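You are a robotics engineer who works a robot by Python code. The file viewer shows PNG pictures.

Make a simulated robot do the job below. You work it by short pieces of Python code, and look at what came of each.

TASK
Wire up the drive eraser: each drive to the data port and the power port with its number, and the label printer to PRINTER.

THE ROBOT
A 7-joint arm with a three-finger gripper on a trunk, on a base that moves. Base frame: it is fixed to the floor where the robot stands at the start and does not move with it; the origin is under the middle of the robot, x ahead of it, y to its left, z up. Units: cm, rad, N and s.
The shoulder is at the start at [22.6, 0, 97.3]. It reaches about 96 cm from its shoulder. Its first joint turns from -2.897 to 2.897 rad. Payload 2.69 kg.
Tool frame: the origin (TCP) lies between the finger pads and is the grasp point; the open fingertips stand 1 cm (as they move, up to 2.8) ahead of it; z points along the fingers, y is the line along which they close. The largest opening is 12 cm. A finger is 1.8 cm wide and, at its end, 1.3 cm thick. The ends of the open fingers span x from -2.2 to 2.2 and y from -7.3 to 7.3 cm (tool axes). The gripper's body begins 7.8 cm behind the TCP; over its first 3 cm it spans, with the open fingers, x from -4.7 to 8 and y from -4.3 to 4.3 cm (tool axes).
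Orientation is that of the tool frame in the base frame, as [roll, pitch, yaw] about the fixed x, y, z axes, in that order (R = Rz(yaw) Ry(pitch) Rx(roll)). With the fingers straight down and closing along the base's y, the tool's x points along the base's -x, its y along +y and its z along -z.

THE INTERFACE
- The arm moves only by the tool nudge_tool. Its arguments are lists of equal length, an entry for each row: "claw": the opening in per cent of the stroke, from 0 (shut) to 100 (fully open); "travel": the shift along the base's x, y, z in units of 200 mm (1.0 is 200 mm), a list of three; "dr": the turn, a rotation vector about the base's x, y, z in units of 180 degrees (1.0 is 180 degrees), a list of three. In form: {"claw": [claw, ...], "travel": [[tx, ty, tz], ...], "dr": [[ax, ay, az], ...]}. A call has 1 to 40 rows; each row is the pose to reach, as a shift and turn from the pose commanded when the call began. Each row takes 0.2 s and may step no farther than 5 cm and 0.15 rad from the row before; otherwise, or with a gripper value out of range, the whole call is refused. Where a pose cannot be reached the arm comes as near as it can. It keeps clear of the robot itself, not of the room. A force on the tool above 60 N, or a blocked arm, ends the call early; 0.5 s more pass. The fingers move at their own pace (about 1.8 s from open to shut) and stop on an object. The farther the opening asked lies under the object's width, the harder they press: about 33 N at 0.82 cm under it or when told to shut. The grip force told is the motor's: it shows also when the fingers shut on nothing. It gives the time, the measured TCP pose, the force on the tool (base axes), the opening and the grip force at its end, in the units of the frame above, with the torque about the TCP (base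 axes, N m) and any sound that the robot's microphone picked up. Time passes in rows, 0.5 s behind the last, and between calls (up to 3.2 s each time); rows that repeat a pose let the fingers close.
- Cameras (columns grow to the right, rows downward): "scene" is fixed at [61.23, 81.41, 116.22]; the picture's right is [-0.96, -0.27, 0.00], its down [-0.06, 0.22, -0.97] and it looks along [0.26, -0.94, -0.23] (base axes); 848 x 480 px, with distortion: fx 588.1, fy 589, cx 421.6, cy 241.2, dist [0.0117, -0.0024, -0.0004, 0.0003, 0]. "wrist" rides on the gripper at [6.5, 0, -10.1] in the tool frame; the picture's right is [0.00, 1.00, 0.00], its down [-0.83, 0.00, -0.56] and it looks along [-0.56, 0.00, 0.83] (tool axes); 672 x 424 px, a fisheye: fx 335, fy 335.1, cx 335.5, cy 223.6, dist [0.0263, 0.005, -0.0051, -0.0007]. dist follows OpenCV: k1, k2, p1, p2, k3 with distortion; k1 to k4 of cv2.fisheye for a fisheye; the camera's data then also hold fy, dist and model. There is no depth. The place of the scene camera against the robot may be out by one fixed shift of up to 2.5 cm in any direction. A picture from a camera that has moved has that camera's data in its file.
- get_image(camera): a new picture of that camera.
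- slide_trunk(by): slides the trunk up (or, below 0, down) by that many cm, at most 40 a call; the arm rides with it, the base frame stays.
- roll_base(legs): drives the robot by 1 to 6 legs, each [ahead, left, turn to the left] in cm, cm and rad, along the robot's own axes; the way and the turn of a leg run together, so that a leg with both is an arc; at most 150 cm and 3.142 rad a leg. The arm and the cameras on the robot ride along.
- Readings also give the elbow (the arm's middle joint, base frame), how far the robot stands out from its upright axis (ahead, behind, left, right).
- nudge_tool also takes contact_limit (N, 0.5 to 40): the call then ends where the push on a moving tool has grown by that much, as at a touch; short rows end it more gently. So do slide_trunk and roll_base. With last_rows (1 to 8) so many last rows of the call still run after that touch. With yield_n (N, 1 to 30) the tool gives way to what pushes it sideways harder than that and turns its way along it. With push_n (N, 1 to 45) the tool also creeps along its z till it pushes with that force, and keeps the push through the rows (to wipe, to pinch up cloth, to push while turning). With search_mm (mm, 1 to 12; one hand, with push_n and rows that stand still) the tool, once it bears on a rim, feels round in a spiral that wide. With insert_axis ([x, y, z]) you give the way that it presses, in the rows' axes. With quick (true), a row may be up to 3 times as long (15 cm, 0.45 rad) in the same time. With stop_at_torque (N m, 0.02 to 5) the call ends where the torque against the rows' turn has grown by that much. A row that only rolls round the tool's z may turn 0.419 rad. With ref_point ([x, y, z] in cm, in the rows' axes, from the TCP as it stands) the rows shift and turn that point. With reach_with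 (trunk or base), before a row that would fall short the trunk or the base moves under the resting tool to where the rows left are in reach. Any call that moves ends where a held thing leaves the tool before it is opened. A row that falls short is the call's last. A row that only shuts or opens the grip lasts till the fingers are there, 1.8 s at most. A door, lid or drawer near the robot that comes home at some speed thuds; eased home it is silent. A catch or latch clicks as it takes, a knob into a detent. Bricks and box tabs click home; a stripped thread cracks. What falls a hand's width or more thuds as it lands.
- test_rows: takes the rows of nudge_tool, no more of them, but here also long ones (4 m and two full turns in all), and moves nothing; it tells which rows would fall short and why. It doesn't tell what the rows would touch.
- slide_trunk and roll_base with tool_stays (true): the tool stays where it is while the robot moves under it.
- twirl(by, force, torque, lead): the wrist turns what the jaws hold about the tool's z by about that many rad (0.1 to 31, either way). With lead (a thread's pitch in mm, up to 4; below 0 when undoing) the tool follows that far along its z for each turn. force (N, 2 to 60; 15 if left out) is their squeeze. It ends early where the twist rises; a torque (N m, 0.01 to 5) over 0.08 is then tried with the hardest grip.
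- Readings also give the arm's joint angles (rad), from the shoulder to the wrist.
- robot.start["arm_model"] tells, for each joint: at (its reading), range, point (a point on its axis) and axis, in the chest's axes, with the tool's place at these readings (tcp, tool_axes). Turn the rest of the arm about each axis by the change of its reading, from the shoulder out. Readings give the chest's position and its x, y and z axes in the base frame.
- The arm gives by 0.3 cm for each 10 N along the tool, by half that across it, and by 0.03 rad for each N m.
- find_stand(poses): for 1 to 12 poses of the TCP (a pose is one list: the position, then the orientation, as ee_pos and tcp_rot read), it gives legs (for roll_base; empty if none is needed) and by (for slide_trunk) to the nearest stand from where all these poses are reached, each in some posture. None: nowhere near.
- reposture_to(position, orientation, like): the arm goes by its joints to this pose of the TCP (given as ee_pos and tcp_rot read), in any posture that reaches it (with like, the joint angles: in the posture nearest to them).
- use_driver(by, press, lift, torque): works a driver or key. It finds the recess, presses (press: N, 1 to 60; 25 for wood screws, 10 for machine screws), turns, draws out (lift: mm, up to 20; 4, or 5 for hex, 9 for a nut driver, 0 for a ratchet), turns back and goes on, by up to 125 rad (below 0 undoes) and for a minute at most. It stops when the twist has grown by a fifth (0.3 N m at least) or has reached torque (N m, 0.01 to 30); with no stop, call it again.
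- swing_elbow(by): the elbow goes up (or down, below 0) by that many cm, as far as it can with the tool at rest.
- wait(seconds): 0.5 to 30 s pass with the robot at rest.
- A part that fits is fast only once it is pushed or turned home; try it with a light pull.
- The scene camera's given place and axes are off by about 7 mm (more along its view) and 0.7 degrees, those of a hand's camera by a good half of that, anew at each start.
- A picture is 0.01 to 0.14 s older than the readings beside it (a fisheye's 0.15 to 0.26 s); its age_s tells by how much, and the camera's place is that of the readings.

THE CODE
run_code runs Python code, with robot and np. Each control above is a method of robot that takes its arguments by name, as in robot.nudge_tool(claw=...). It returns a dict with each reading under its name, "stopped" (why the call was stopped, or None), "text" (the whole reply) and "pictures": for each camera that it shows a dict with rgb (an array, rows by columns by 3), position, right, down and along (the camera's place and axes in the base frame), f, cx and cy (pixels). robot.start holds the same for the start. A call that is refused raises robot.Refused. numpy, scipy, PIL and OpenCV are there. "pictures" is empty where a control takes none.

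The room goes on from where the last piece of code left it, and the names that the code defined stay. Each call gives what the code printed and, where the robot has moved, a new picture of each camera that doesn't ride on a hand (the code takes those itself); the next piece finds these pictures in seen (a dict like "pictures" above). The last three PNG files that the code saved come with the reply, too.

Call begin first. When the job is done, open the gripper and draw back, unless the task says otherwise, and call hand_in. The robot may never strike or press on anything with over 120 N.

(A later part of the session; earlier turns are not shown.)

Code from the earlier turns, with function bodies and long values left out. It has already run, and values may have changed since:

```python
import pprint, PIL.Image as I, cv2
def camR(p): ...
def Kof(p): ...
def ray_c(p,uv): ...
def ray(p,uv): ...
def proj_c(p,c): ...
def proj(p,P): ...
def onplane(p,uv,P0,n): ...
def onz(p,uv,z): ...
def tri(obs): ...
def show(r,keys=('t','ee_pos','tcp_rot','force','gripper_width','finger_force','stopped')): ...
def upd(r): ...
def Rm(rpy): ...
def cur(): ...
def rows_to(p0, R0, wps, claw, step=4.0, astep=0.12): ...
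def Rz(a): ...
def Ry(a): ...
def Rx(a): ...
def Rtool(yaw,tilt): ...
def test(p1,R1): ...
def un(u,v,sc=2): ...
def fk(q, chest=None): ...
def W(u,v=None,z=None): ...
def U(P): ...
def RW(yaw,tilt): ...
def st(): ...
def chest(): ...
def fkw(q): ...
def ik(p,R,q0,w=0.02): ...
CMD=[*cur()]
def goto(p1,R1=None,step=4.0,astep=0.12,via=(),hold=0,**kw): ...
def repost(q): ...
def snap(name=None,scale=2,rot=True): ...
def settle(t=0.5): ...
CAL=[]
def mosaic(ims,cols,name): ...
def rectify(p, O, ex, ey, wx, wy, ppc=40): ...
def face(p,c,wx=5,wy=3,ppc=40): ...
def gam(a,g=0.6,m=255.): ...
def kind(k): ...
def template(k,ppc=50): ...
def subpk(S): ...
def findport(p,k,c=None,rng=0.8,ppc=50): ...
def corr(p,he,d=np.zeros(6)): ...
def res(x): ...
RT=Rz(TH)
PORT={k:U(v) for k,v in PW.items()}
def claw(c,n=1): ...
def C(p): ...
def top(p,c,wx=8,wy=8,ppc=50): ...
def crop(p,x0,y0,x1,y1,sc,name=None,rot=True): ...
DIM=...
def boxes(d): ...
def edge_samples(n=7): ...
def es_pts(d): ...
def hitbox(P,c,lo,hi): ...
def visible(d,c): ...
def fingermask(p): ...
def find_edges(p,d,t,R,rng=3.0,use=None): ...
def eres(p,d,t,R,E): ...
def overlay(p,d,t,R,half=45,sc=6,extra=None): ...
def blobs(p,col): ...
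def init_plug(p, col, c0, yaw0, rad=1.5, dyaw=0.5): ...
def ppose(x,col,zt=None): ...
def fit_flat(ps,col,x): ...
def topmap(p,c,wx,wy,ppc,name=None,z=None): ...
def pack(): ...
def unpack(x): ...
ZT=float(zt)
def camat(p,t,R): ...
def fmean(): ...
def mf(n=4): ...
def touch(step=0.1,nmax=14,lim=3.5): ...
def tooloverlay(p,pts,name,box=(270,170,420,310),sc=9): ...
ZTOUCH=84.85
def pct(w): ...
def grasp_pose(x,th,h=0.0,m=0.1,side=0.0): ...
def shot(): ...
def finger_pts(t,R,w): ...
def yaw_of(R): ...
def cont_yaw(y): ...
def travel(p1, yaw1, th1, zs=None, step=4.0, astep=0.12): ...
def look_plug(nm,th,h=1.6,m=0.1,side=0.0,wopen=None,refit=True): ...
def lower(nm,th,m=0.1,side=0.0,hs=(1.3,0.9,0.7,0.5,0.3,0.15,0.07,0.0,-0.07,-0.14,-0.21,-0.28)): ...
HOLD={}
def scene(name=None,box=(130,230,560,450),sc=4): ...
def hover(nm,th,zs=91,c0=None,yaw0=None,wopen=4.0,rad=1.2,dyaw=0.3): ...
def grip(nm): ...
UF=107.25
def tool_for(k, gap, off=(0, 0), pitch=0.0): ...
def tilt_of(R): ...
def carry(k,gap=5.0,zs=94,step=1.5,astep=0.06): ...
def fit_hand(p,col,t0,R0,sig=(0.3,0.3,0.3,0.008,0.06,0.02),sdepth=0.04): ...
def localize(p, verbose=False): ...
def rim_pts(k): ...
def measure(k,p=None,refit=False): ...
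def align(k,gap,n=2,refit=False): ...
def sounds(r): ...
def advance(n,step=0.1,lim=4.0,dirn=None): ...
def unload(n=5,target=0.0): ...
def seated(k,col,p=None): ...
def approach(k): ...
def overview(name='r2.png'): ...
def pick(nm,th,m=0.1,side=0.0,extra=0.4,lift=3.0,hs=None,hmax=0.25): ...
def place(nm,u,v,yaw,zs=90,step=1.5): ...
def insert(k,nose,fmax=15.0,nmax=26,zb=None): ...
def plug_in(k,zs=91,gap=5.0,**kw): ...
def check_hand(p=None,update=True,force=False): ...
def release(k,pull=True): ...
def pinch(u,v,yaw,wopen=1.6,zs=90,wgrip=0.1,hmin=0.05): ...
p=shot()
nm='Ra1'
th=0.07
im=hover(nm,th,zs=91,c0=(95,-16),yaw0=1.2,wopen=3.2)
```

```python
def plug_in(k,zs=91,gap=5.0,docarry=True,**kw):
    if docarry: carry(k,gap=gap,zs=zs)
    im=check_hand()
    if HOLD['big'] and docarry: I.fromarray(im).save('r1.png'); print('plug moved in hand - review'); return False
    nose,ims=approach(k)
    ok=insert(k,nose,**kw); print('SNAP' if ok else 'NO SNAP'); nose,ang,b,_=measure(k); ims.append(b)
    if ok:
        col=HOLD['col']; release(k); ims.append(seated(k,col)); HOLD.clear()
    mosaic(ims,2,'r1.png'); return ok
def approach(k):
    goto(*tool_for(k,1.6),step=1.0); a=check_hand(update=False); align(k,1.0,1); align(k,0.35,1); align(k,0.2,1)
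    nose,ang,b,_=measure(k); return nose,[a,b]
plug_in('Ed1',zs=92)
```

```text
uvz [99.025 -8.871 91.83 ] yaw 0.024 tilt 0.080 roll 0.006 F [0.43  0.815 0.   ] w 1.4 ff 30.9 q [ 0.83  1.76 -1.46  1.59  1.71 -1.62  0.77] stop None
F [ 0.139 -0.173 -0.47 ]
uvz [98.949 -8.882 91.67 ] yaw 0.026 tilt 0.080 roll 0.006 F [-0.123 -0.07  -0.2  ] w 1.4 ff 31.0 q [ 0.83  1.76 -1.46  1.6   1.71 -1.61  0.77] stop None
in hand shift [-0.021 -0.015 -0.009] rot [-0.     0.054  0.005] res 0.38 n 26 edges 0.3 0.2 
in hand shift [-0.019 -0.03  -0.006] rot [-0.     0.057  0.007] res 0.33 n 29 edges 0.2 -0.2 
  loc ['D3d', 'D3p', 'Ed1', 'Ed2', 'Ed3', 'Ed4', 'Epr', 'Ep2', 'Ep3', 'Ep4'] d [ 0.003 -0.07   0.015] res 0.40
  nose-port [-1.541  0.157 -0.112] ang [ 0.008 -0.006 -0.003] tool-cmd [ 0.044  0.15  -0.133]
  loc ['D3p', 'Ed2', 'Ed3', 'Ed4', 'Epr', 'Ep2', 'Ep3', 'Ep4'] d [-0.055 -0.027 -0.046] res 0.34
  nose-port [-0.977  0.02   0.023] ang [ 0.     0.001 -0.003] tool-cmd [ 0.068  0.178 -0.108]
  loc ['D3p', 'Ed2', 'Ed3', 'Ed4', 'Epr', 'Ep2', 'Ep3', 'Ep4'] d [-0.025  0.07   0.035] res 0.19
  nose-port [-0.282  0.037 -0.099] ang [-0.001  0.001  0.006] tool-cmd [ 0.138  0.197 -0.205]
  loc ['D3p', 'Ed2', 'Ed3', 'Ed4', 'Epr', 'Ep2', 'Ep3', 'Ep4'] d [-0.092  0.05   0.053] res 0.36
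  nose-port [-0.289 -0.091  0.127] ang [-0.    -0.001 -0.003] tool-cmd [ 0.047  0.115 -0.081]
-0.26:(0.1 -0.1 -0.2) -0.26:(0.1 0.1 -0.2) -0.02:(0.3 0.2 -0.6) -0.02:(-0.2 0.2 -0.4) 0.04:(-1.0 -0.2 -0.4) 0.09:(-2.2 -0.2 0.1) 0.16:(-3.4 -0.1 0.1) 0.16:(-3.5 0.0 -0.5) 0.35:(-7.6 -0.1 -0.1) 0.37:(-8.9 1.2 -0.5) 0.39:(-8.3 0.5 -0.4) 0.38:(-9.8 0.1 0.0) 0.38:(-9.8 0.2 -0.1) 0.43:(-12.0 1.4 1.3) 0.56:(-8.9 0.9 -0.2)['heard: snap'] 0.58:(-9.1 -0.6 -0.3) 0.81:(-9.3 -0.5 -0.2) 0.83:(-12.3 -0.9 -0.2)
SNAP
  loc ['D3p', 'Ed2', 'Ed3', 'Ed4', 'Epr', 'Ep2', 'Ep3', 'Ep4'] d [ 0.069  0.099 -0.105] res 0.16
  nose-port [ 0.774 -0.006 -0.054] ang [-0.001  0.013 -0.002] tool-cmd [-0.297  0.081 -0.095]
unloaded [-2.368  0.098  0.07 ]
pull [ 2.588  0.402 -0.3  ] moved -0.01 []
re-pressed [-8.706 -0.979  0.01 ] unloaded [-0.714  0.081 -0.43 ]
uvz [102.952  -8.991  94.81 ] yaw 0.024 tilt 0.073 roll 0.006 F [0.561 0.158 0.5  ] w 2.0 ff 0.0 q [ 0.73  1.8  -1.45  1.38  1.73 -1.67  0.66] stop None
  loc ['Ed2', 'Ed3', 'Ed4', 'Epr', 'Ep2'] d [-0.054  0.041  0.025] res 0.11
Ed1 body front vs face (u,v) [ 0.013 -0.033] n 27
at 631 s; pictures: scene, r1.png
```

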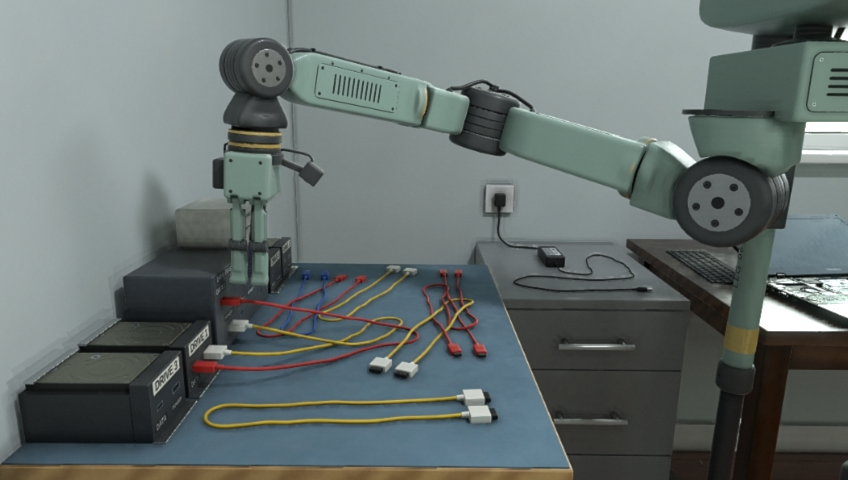

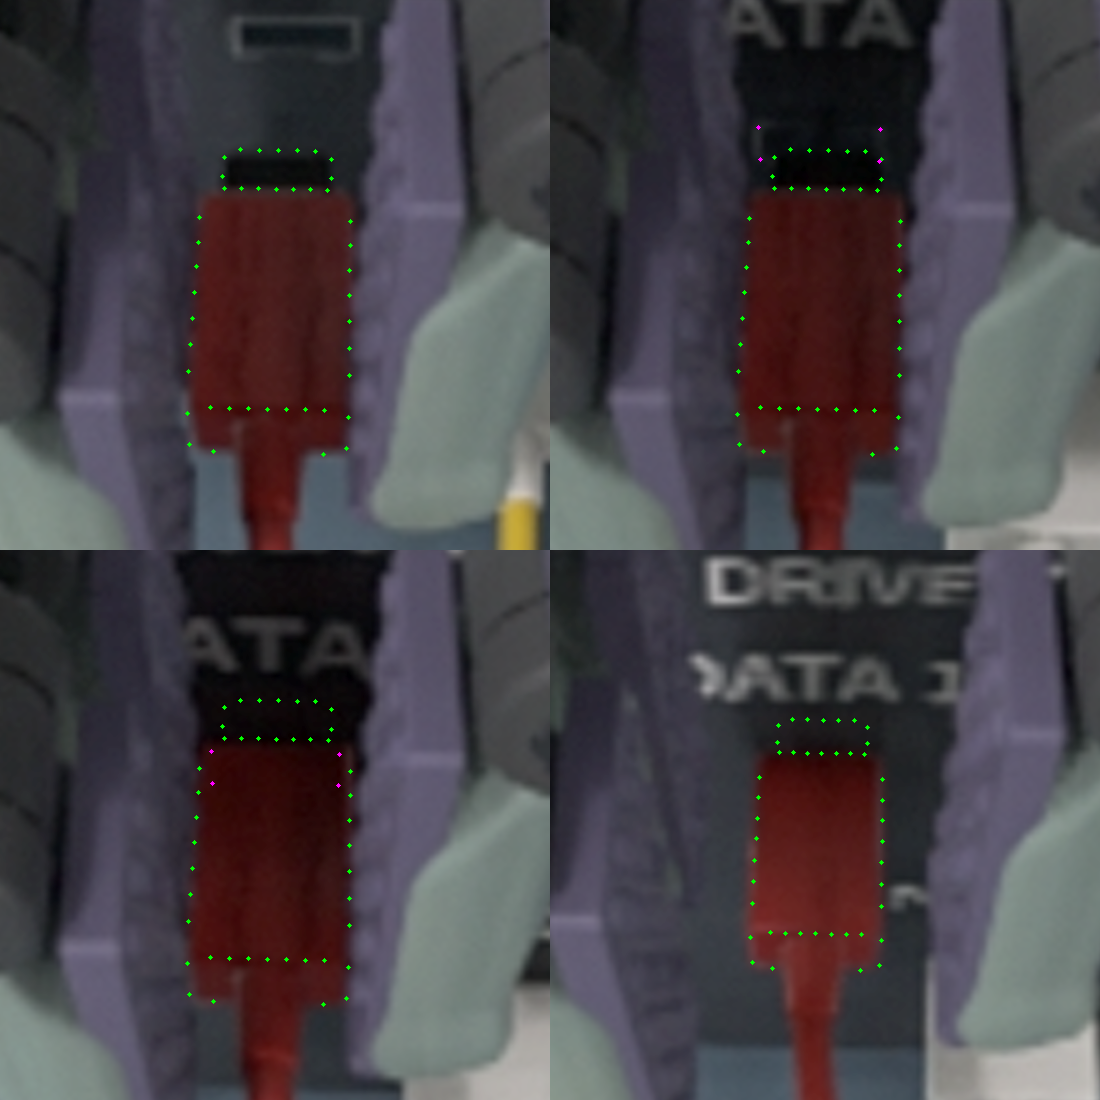

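```python
im=face(C(CAL[12]),np.array([UF,-26,94]),16,16,50).copy()
for z in range(87,102):
    y=int((94-z)*50+400); cv2.line(im,(0,y),(25,y),(0,255,0),1); cv2.putText(im,str(z),(28,y+4),0,.45,(0,255,0),1)
for v in range(-33,-18):
    x=int((-26-v)*50+400); cv2.line(im,(x,775),(x,800),(0,255,0),1); cv2.putText(im,str(v),(x-14,770),0,.45,(0,255,0),1)
a=cv2.resize(crop(CAL[3],420,40,640,220,4),(978,800))
I.fromarray(np.hstack([im,a])).save('r1.png')
mosaic([crop(CAL[i],x0,y0,x0+140,y0+70,6) for i,x0,y0 in [(0,320,95),(2,235,50),(12,210,75),(4,240,70)]],2,'r2.png')
goto(CMD[0]+W(-5,0,2)); claw(pct(2.2)); travel(W(85,10,100),0,0.0,zs=97); settle(); p=scene(); 
t,R=cur(); uv=proj(p,t)[0]; print(uv)
x0,y0=int(uv[0])-110,int(uv[1])-200
im=crop(p,x0,max(y0,0),x0+230,y0+250,5,rot=False); y0=max(y0,0)
for xx in range(-6,10,2):
    for zz in range(-20,4,2):
        q=proj(p,t+R@[xx,0,zz])[0]; cv2.drawMarker(im,(int((q[0]-x0)*5),int((q[1]-y0)*5)),(255,255,0) if (xx or zz) else (255,0,0),cv2.MARKER_CROSS,7,1)
I.fromarray(im).save('r3.png')
```

```text
[375.689 284.02 ]
at 634 s; pictures: scene, r1.png, r2.png, r3.png
```

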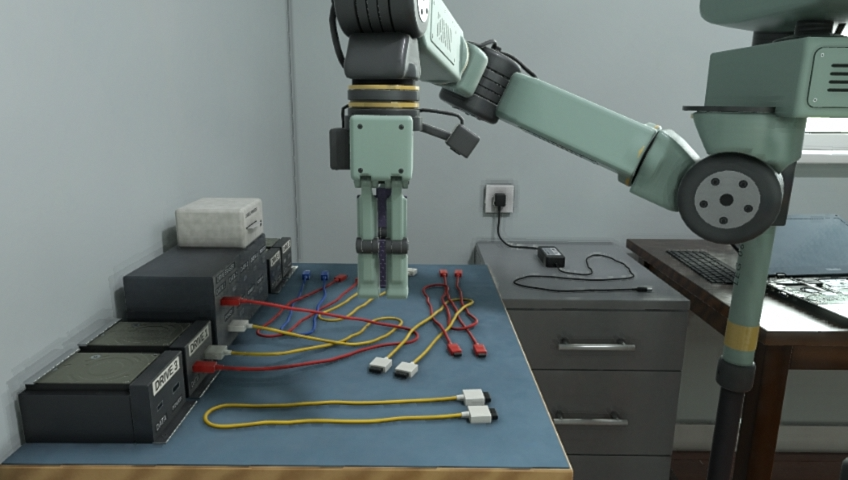

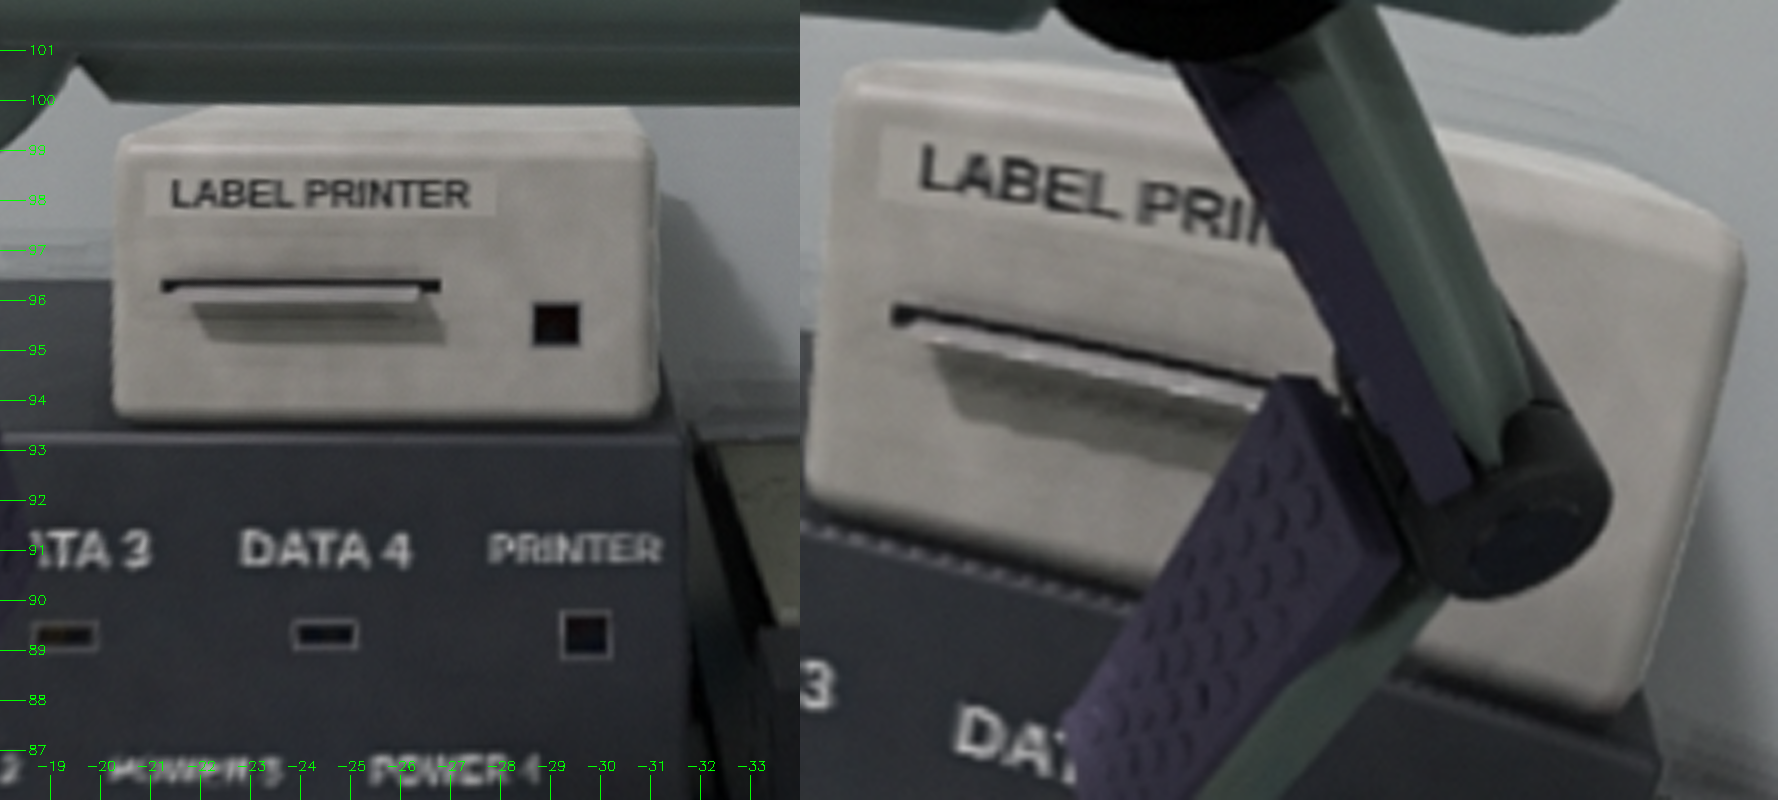

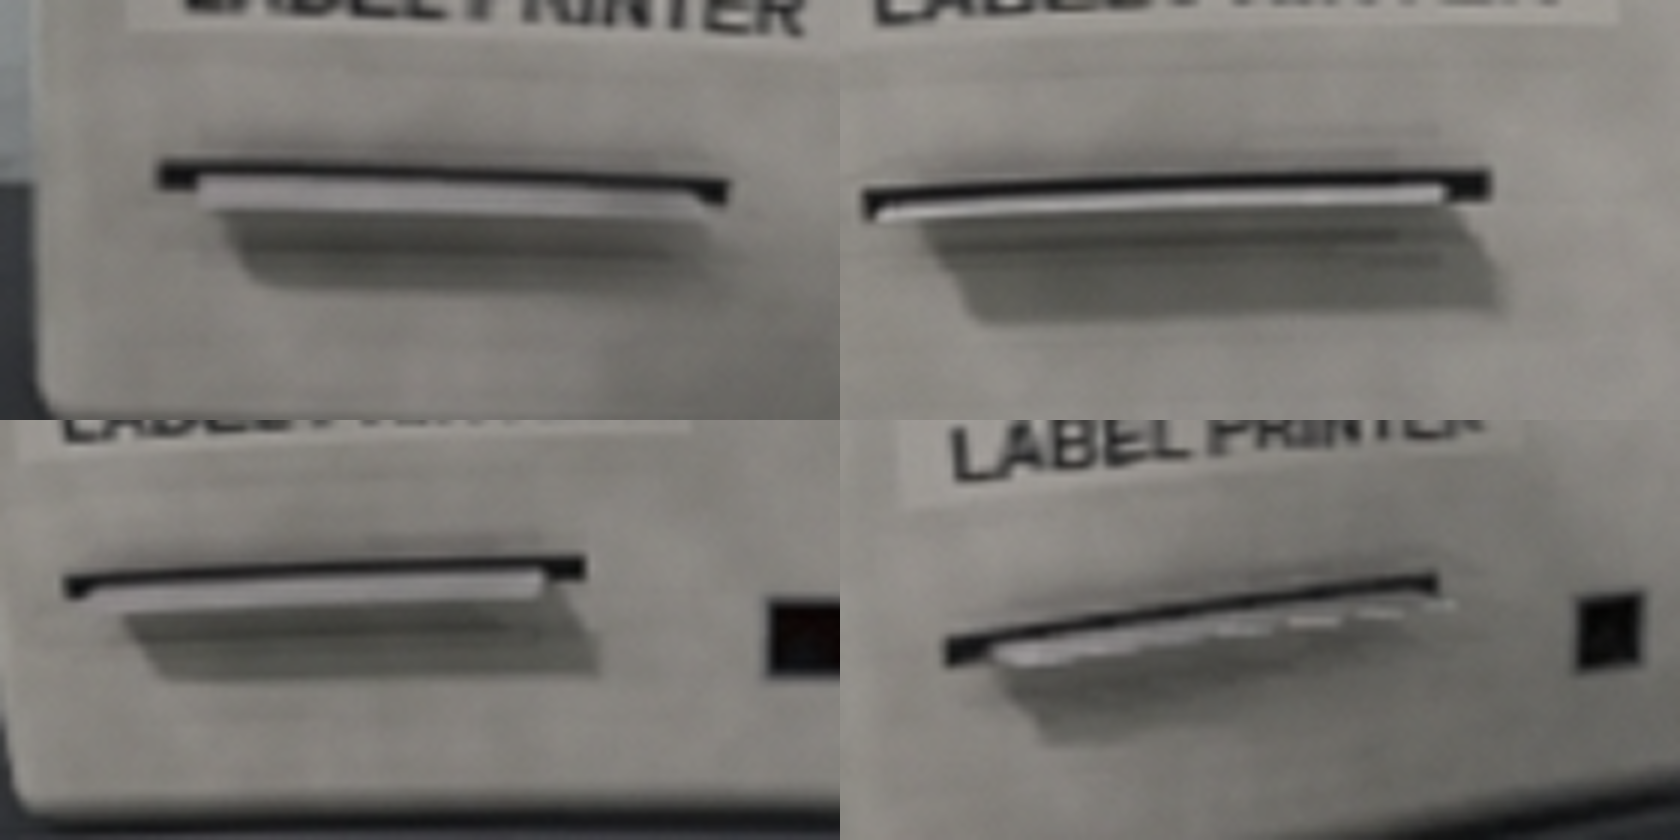

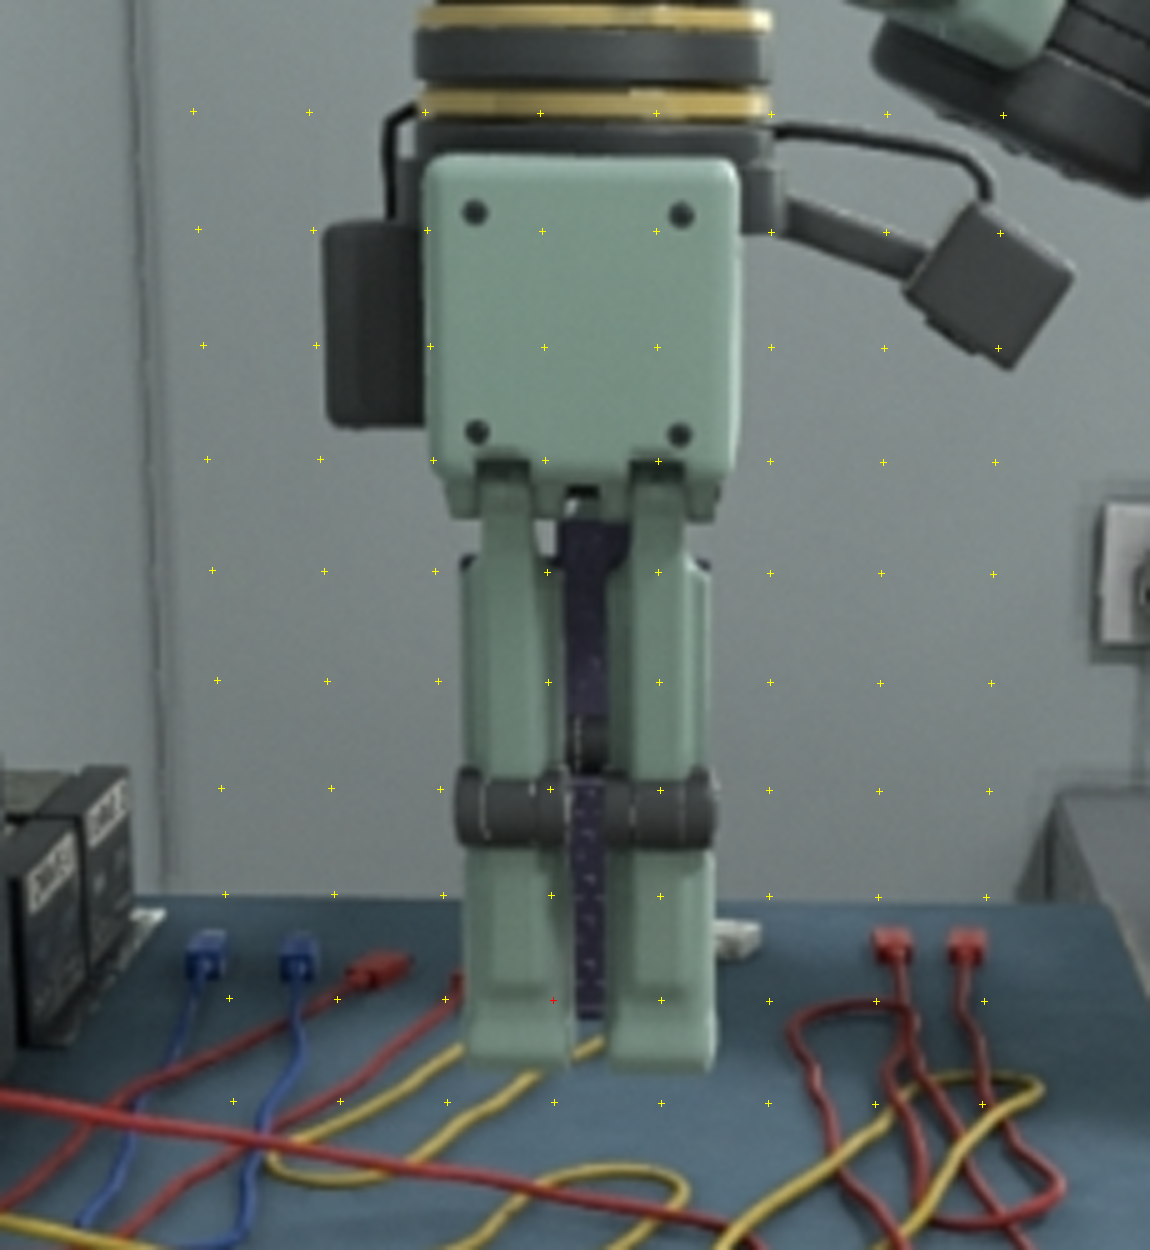

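```python
OV=overview('r1.png')
```

```text
at 640 s; pictures: scene, r1.png
```

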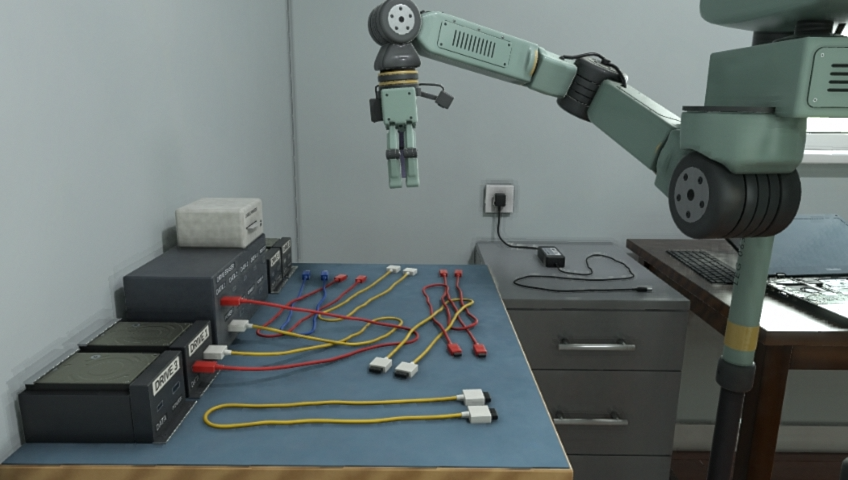

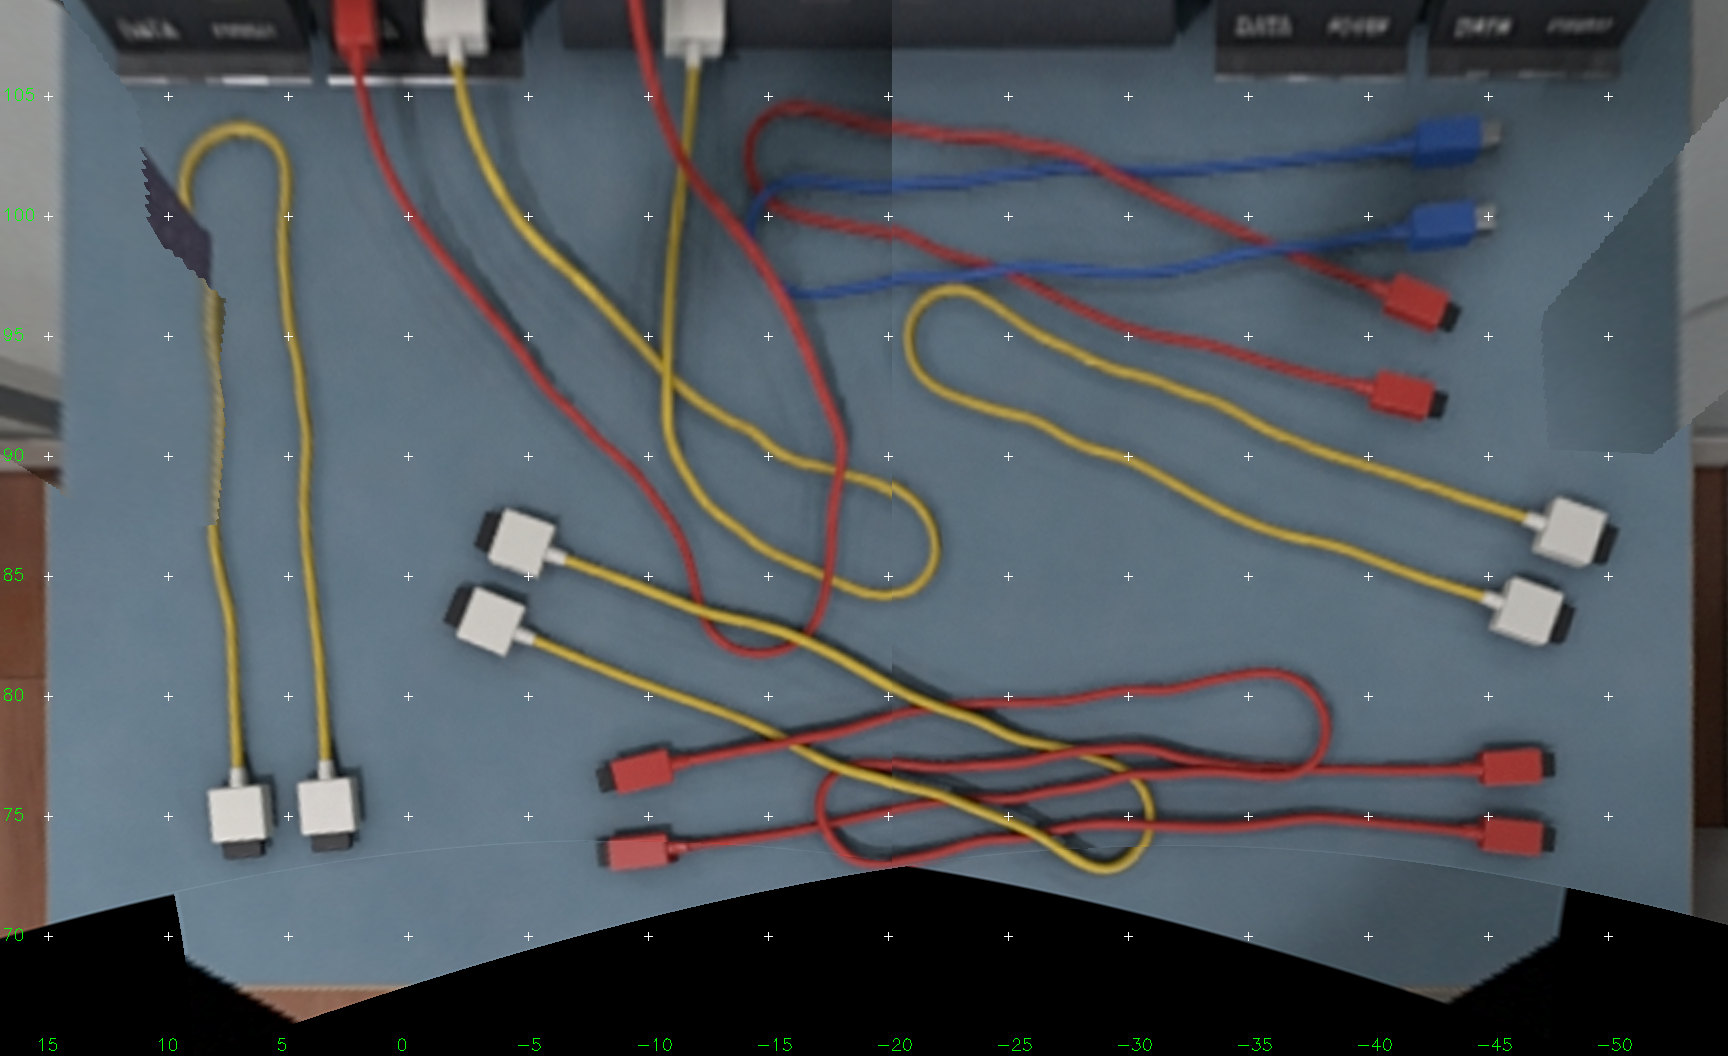

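```python
nm='Yc2'; th=0.06
im=hover(nm,th,zs=93,wopen=4.0); I.fromarray(im).save('r1.png')
ims=pick(nm,th,m=0.3,extra=0.25,lift=2.0); mosaic(ims,2,'r2.png')
```

```text
Yc2 guess [83.493 -2.441  1.179] init [83.532 -2.025  1.159] 0.63 fit [83.469 -2.175  1.177] res 0.39 n 44
Yc2 was [83.469 -2.175  1.177] now [83.452 -2.342  1.181] res 0.27 n 42
uvz [82.626 -4.389 86.58 ] yaw 1.177 tilt 0.067 roll 0.007 F [ 0.114 -0.342  0.5  ] w 3.93 ff 0.1 q [ 1.03  1.67 -1.44  2.18  1.73 -1.55 -0.01] stop None
touch at h=0.07 [0.26  0.002 2.11 ]
Yc2 was [83.452 -2.342  1.181] now [83.469 -2.396  1.179] res 0.19 n 44
uvz [82.437 -4.929 84.96 ] yaw 1.175 tilt 0.068 roll 0.004 F [-0.167  0.149  0.2  ] w 2.22 ff 30.5 q [ 1.04  1.64 -1.48  2.19  1.69 -1.54 -0.02] stop None
gripped [83.468 -2.363  1.176] f [ 0.029 -0.122 -0.06 ] in tool [-2.637 -0.034  2.53 ] res 0.22 n 43
uvz [82.456 -4.747 86.99 ] yaw 1.178 tilt 0.066 roll 0.005 F [-0.658 -0.131 -0.8  ] w 2.22 ff 30.6 q [ 1.04  1.66 -1.43  2.18  1.74 -1.57 -0.02] stop None
in hand shift [-0.004  0.005 -0.002] rot [-0.001  0.022  0.001] res 0.29 n 37 edges 0.0 0.0
at 665 s; pictures: scene, r1.png, r2.png
```

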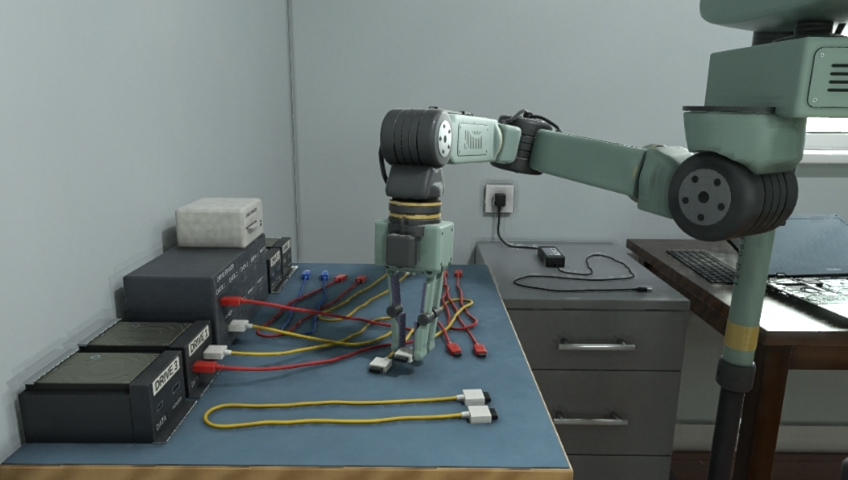

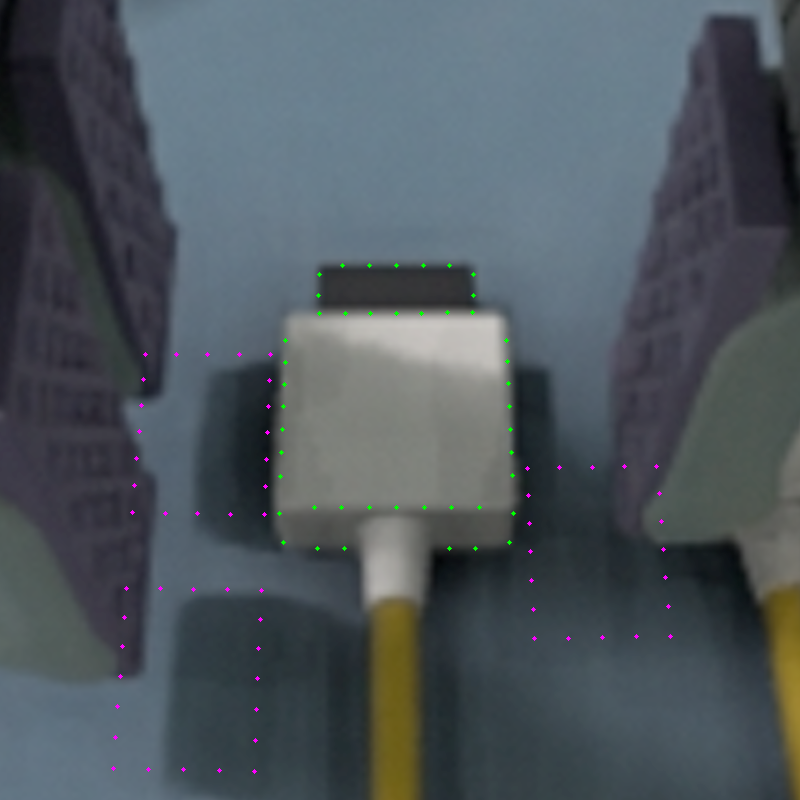

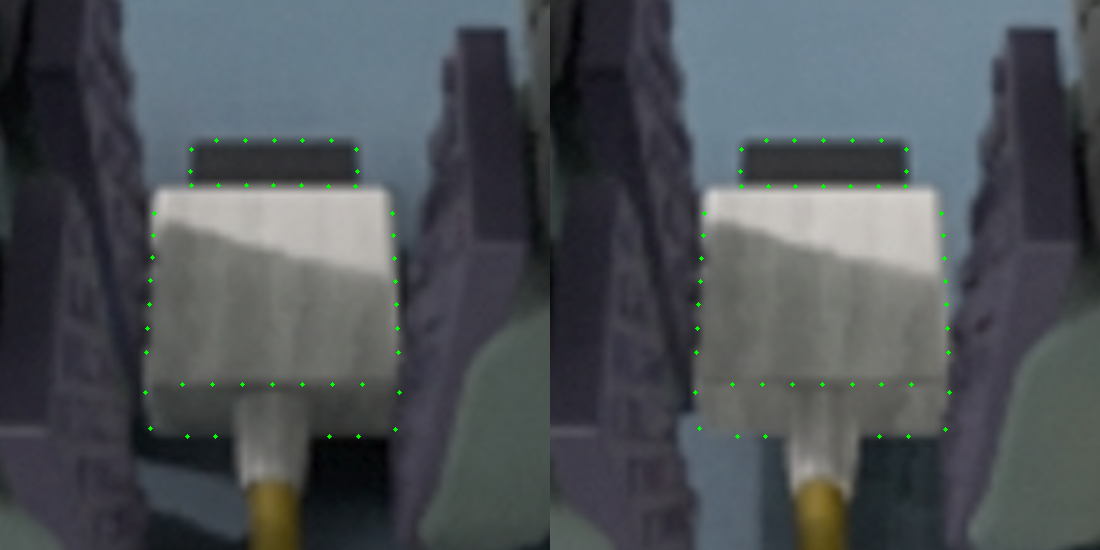

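```python
place('Yc2',81.0,-1.3,1.35,zs=87,step=0.7)
nm='Yc1'; th=0.16
im=hover(nm,th,zs=88,wopen=4.0); I.fromarray(im).save('r1.png')
ims=pick(nm,th,m=0.12,extra=0.4); mosaic(ims,2,'r2.png')
```

```text
uvz [80.52  -3.979 87.23 ] yaw 1.349 tilt 0.073 roll 0.013 F [-1.    -0.245  0.   ] w 2.79 ff 0.1 q [ 1.05  1.67 -1.41  2.23  1.77 -1.56 -0.14] stop None
Yc1 guess [86.716 -3.71   1.23 ] init [86.786 -3.504  1.25 ] 0.72 fit [86.738 -3.685  1.235] res 0.20 n 43
Yc1 was [86.738 -3.685  1.235] now [86.609 -3.635  1.231] res 0.29 n 45
uvz [85.912 -6.324 86.82 ] yaw 1.232 tilt 0.165 roll 0.002 F [ 0.281  0.649 -0.3  ] w 4.0 ff 0.1 q [ 1.08  1.61 -1.42  2.09  1.72 -1.52 -0.2 ] stop None
touch at h=-0.07 [0.369 0.137 1.59 ]
Yc1 was [86.609 -3.635  1.231] now [86.64  -3.629  1.233] res 0.20 n 45
uvz [85.764 -6.221 85.28 ] yaw 1.234 tilt 0.167 roll 0.004 F [-0.123 -0.07   0.4  ] w 2.23 ff 30.0 q [ 1.09  1.59 -1.46  2.1   1.68 -1.5  -0.2 ] stop None
gripped [86.65  -3.622  1.213] f [-0.059  0.203 -0.14 ] in tool [-2.386 -0.061  2.932] res 0.22 n 43
uvz [85.698 -6.349 88.17 ] yaw 1.234 tilt 0.167 roll 0.004 F [ 0.035 -0.632  0.   ] w 2.23 ff 30.0 q [ 1.08  1.63 -1.4   2.09  1.74 -1.53 -0.2 ] stop None
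in hand shift [ 0.032  0.    -0.038] rot [-0.001  0.029  0.006] res 0.13 n 42 edges 0.0 0.0
at 702 s; pictures: scene, r1.png, r2.png
```

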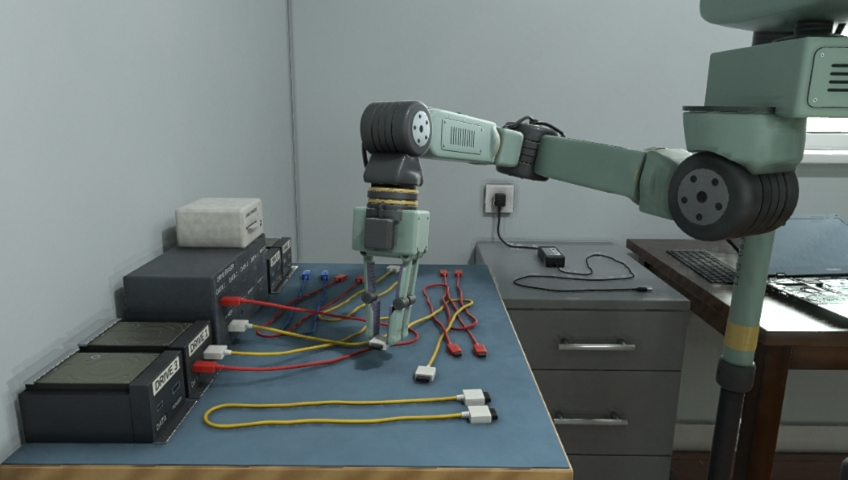

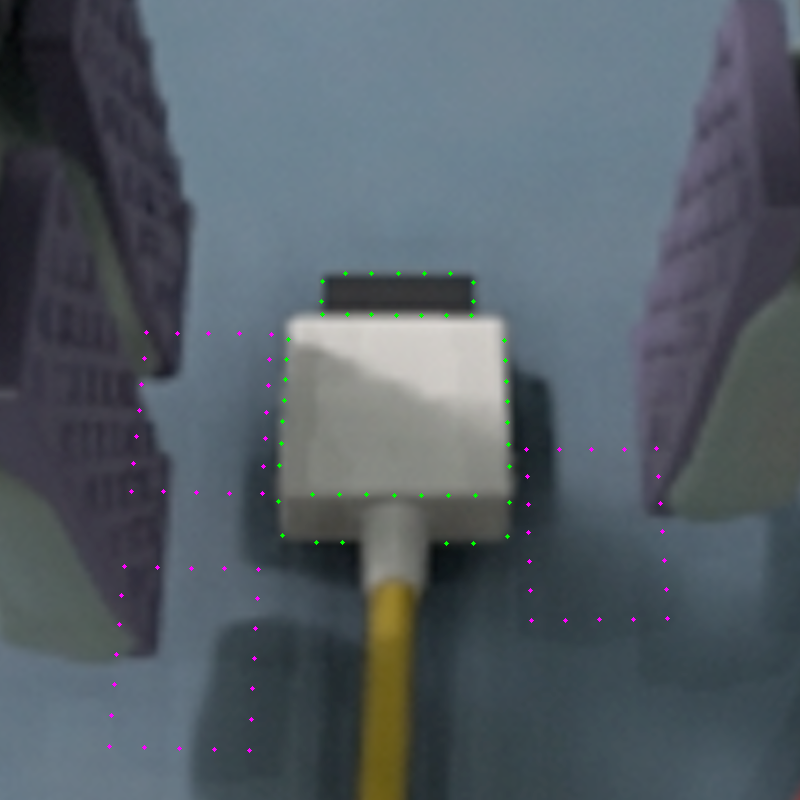

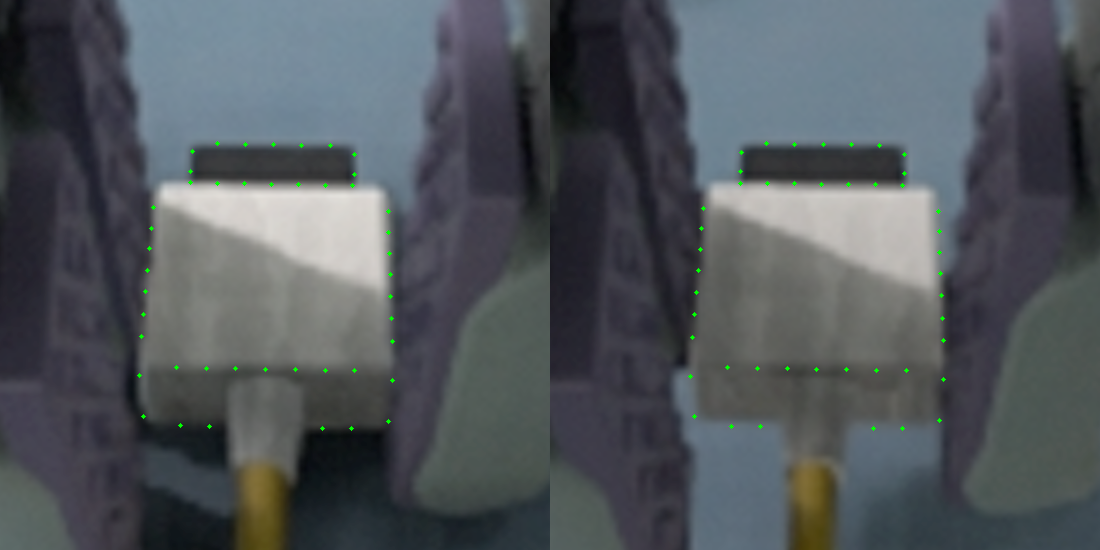

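```python
def tool_for(k,gap,off=(0,0),pitch=None):
    pitch=HOLD.get('pitch',0.0) if pitch is None else pitch
    d=DIM[HOLD['col']]; Rp=RT@Ry(pitch)
    tp=W(PORT[k]+[-gap,off[0],off[1]])-Rp@np.array([d['l'],0,0])
    R=Rp@HOLD['R'].T
    return tp-R@HOLD['t'],R
HOLD['pitch']=-0.063
carry('Ep3',zs=93); I.fromarray(check_hand()).save('r1.png'); print(mf()); snap('r2.png');
```

```text
uvz [ 98.619 -21.999  93.06 ] yaw 0.017 tilt 0.238 roll 0.003 F [-0.158 -0.579 -1.1  ] w 2.23 ff 30.3 q [ 1.13  1.75 -1.42  1.69  1.64 -1.49  0.58] stop None
F [-0.082  0.002 -0.14 ]
uvz [ 98.575 -22.008  87.13 ] yaw 0.018 tilt 0.240 roll 0.010 F [-0.465 -0.184 -0.6  ] w 2.23 ff 30.6 q [ 1.14  1.67 -1.5   1.73  1.56 -1.42  0.59] stop None
in hand shift [-0.012 -0.006  0.001] rot [0.002 0.024 0.005] res 0.23 n 31 edges 0.0 -0.7 
[-0.262 -0.125  0.03 ]
at 713 s; pictures: scene, r1.png, r2.png
```

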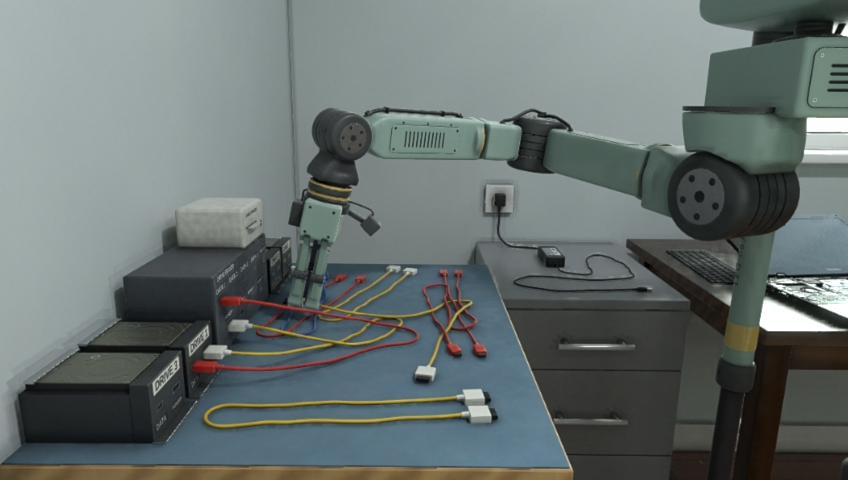

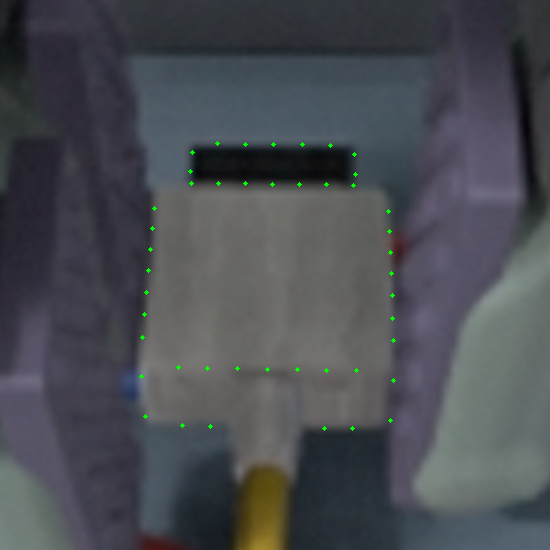

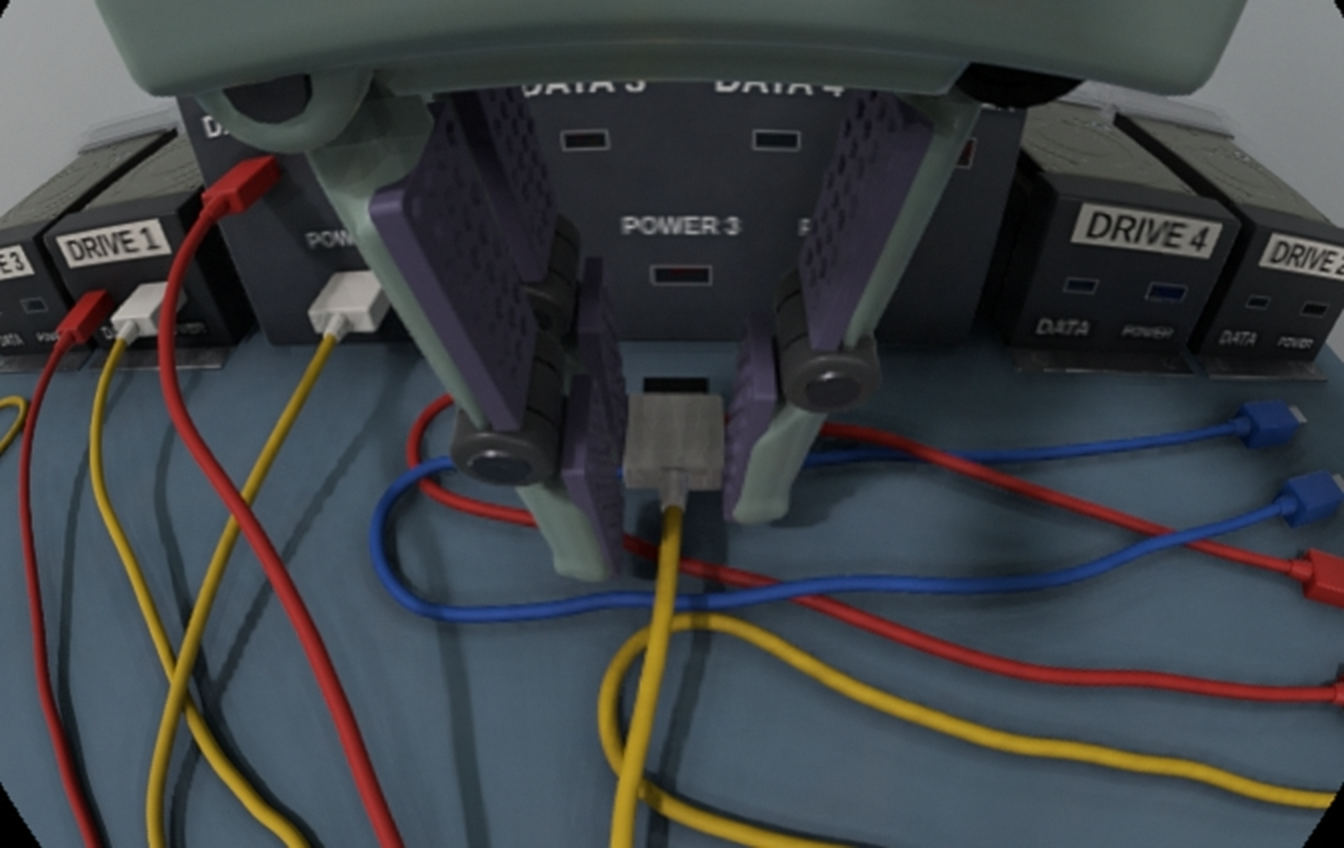

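```python
plug_in('Ep3',docarry=False); scene('r2.png',(170,150,400,360),6);
```

```text
in hand shift [-0.015 -0.009  0.005] rot [0.001 0.025 0.002] res 0.20 n 27 edges 0.0 -0.7 
in hand shift [-0.017 -0.012  0.01 ] rot [0.    0.02  0.003] res 0.19 n 32 edges 0.0 -0.8 
  loc ['Ed3', 'Epr', 'Ep3', 'D4d', 'D4p', 'D2d'] d [-0.111 -0.034  0.039] res 0.18
  nose-port [-1.468  0.005 -0.037] ang [ 0.008 -0.072 -0.002] tool-cmd [ 0.112 -0.006 -0.072]
  loc ['Epr', 'D4d', 'D4p', 'D2d'] d [-0.06  -0.064  0.029] res 0.12
  nose-port [-1.053 -0.04   0.057] ang [-0.    -0.066 -0.001] tool-cmd [ 0.053 -0.042 -0.025]
  loc ['Epr', 'D4d', 'D4p'] d [-0.061  0.016  0.029] res 0.13
  nose-port [-0.338  0.049  0.01 ] ang [ 0.    -0.053 -0.001] tool-cmd [0.088 0.009 0.024]
  loc ['Epr', 'D4d', 'D4p'] d [-0.063 -0.05   0.047] res 0.16
  nose-port [-0.258  0.064 -0.056] ang [-0.    -0.062  0.   ] tool-cmd [ 0.033  0.072 -0.029]
-0.12:(-0.1 0.2 -0.0) -0.04:(-0.2 0.3 0.2) -0.04:(-0.5 -0.2 -0.1) 0.12:(-1.6 -0.7 -0.1) 0.16:(-2.6 -0.7 -0.1) 0.08:(-4.3 -0.5 0.3) 0.12:(-5.8 -0.5 -0.0) 0.33:(-7.2 0.2 0.3) 0.37:(-8.4 0.2 0.1) 0.37:(-8.4 0.1 0.1) 0.44:(-10.4 -1.0 0.1) 0.48:(-12.3 0.1 -0.3) 0.49:(-12.3 -1.2 0.3) 0.64:(-9.0 -0.8 1.6)['heard: snap'] 0.67:(-9.1 0.3 0.3) 0.83:(-10.1 1.0 -0.1) 0.84:(-12.3 -0.4 0.2)
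SNAP
  loc ['Ed2', 'Epr', 'Ep4', 'D4d', 'D4p'] d [0.003 0.001 0.054] res 0.32
  nose-port [ 0.812 -0.01  -0.001] ang [-0.001 -0.055  0.   ] tool-cmd [-0.241  0.089  0.003]
unloaded [-0.043  2.344  0.07 ]
pull [ 2.417  2.47  -0.35 ] moved 0.00 []
re-pressed [-9.491  3.206  0.03 ] unloaded [ 0.019 -1.332 -0.13 ]
uvz [102.513 -22.016  90.47 ] yaw 0.020 tilt 0.235 roll -0.001 F [-0.684 -0.228 -1.5  ] w 2.82 ff 0.1 q [ 1.04  1.73 -1.48  1.55  1.61 -1.46  0.52] stop None
  loc ['Epr', 'D4d', 'D4p', 'D2d'] d [-0.059 -0.017  0.049] res 0.09
Ep3 body front vs face (u,v) [-0.038 -0.016] n 30
at 767 s; pictures: scene, r1.png, r2.png
```

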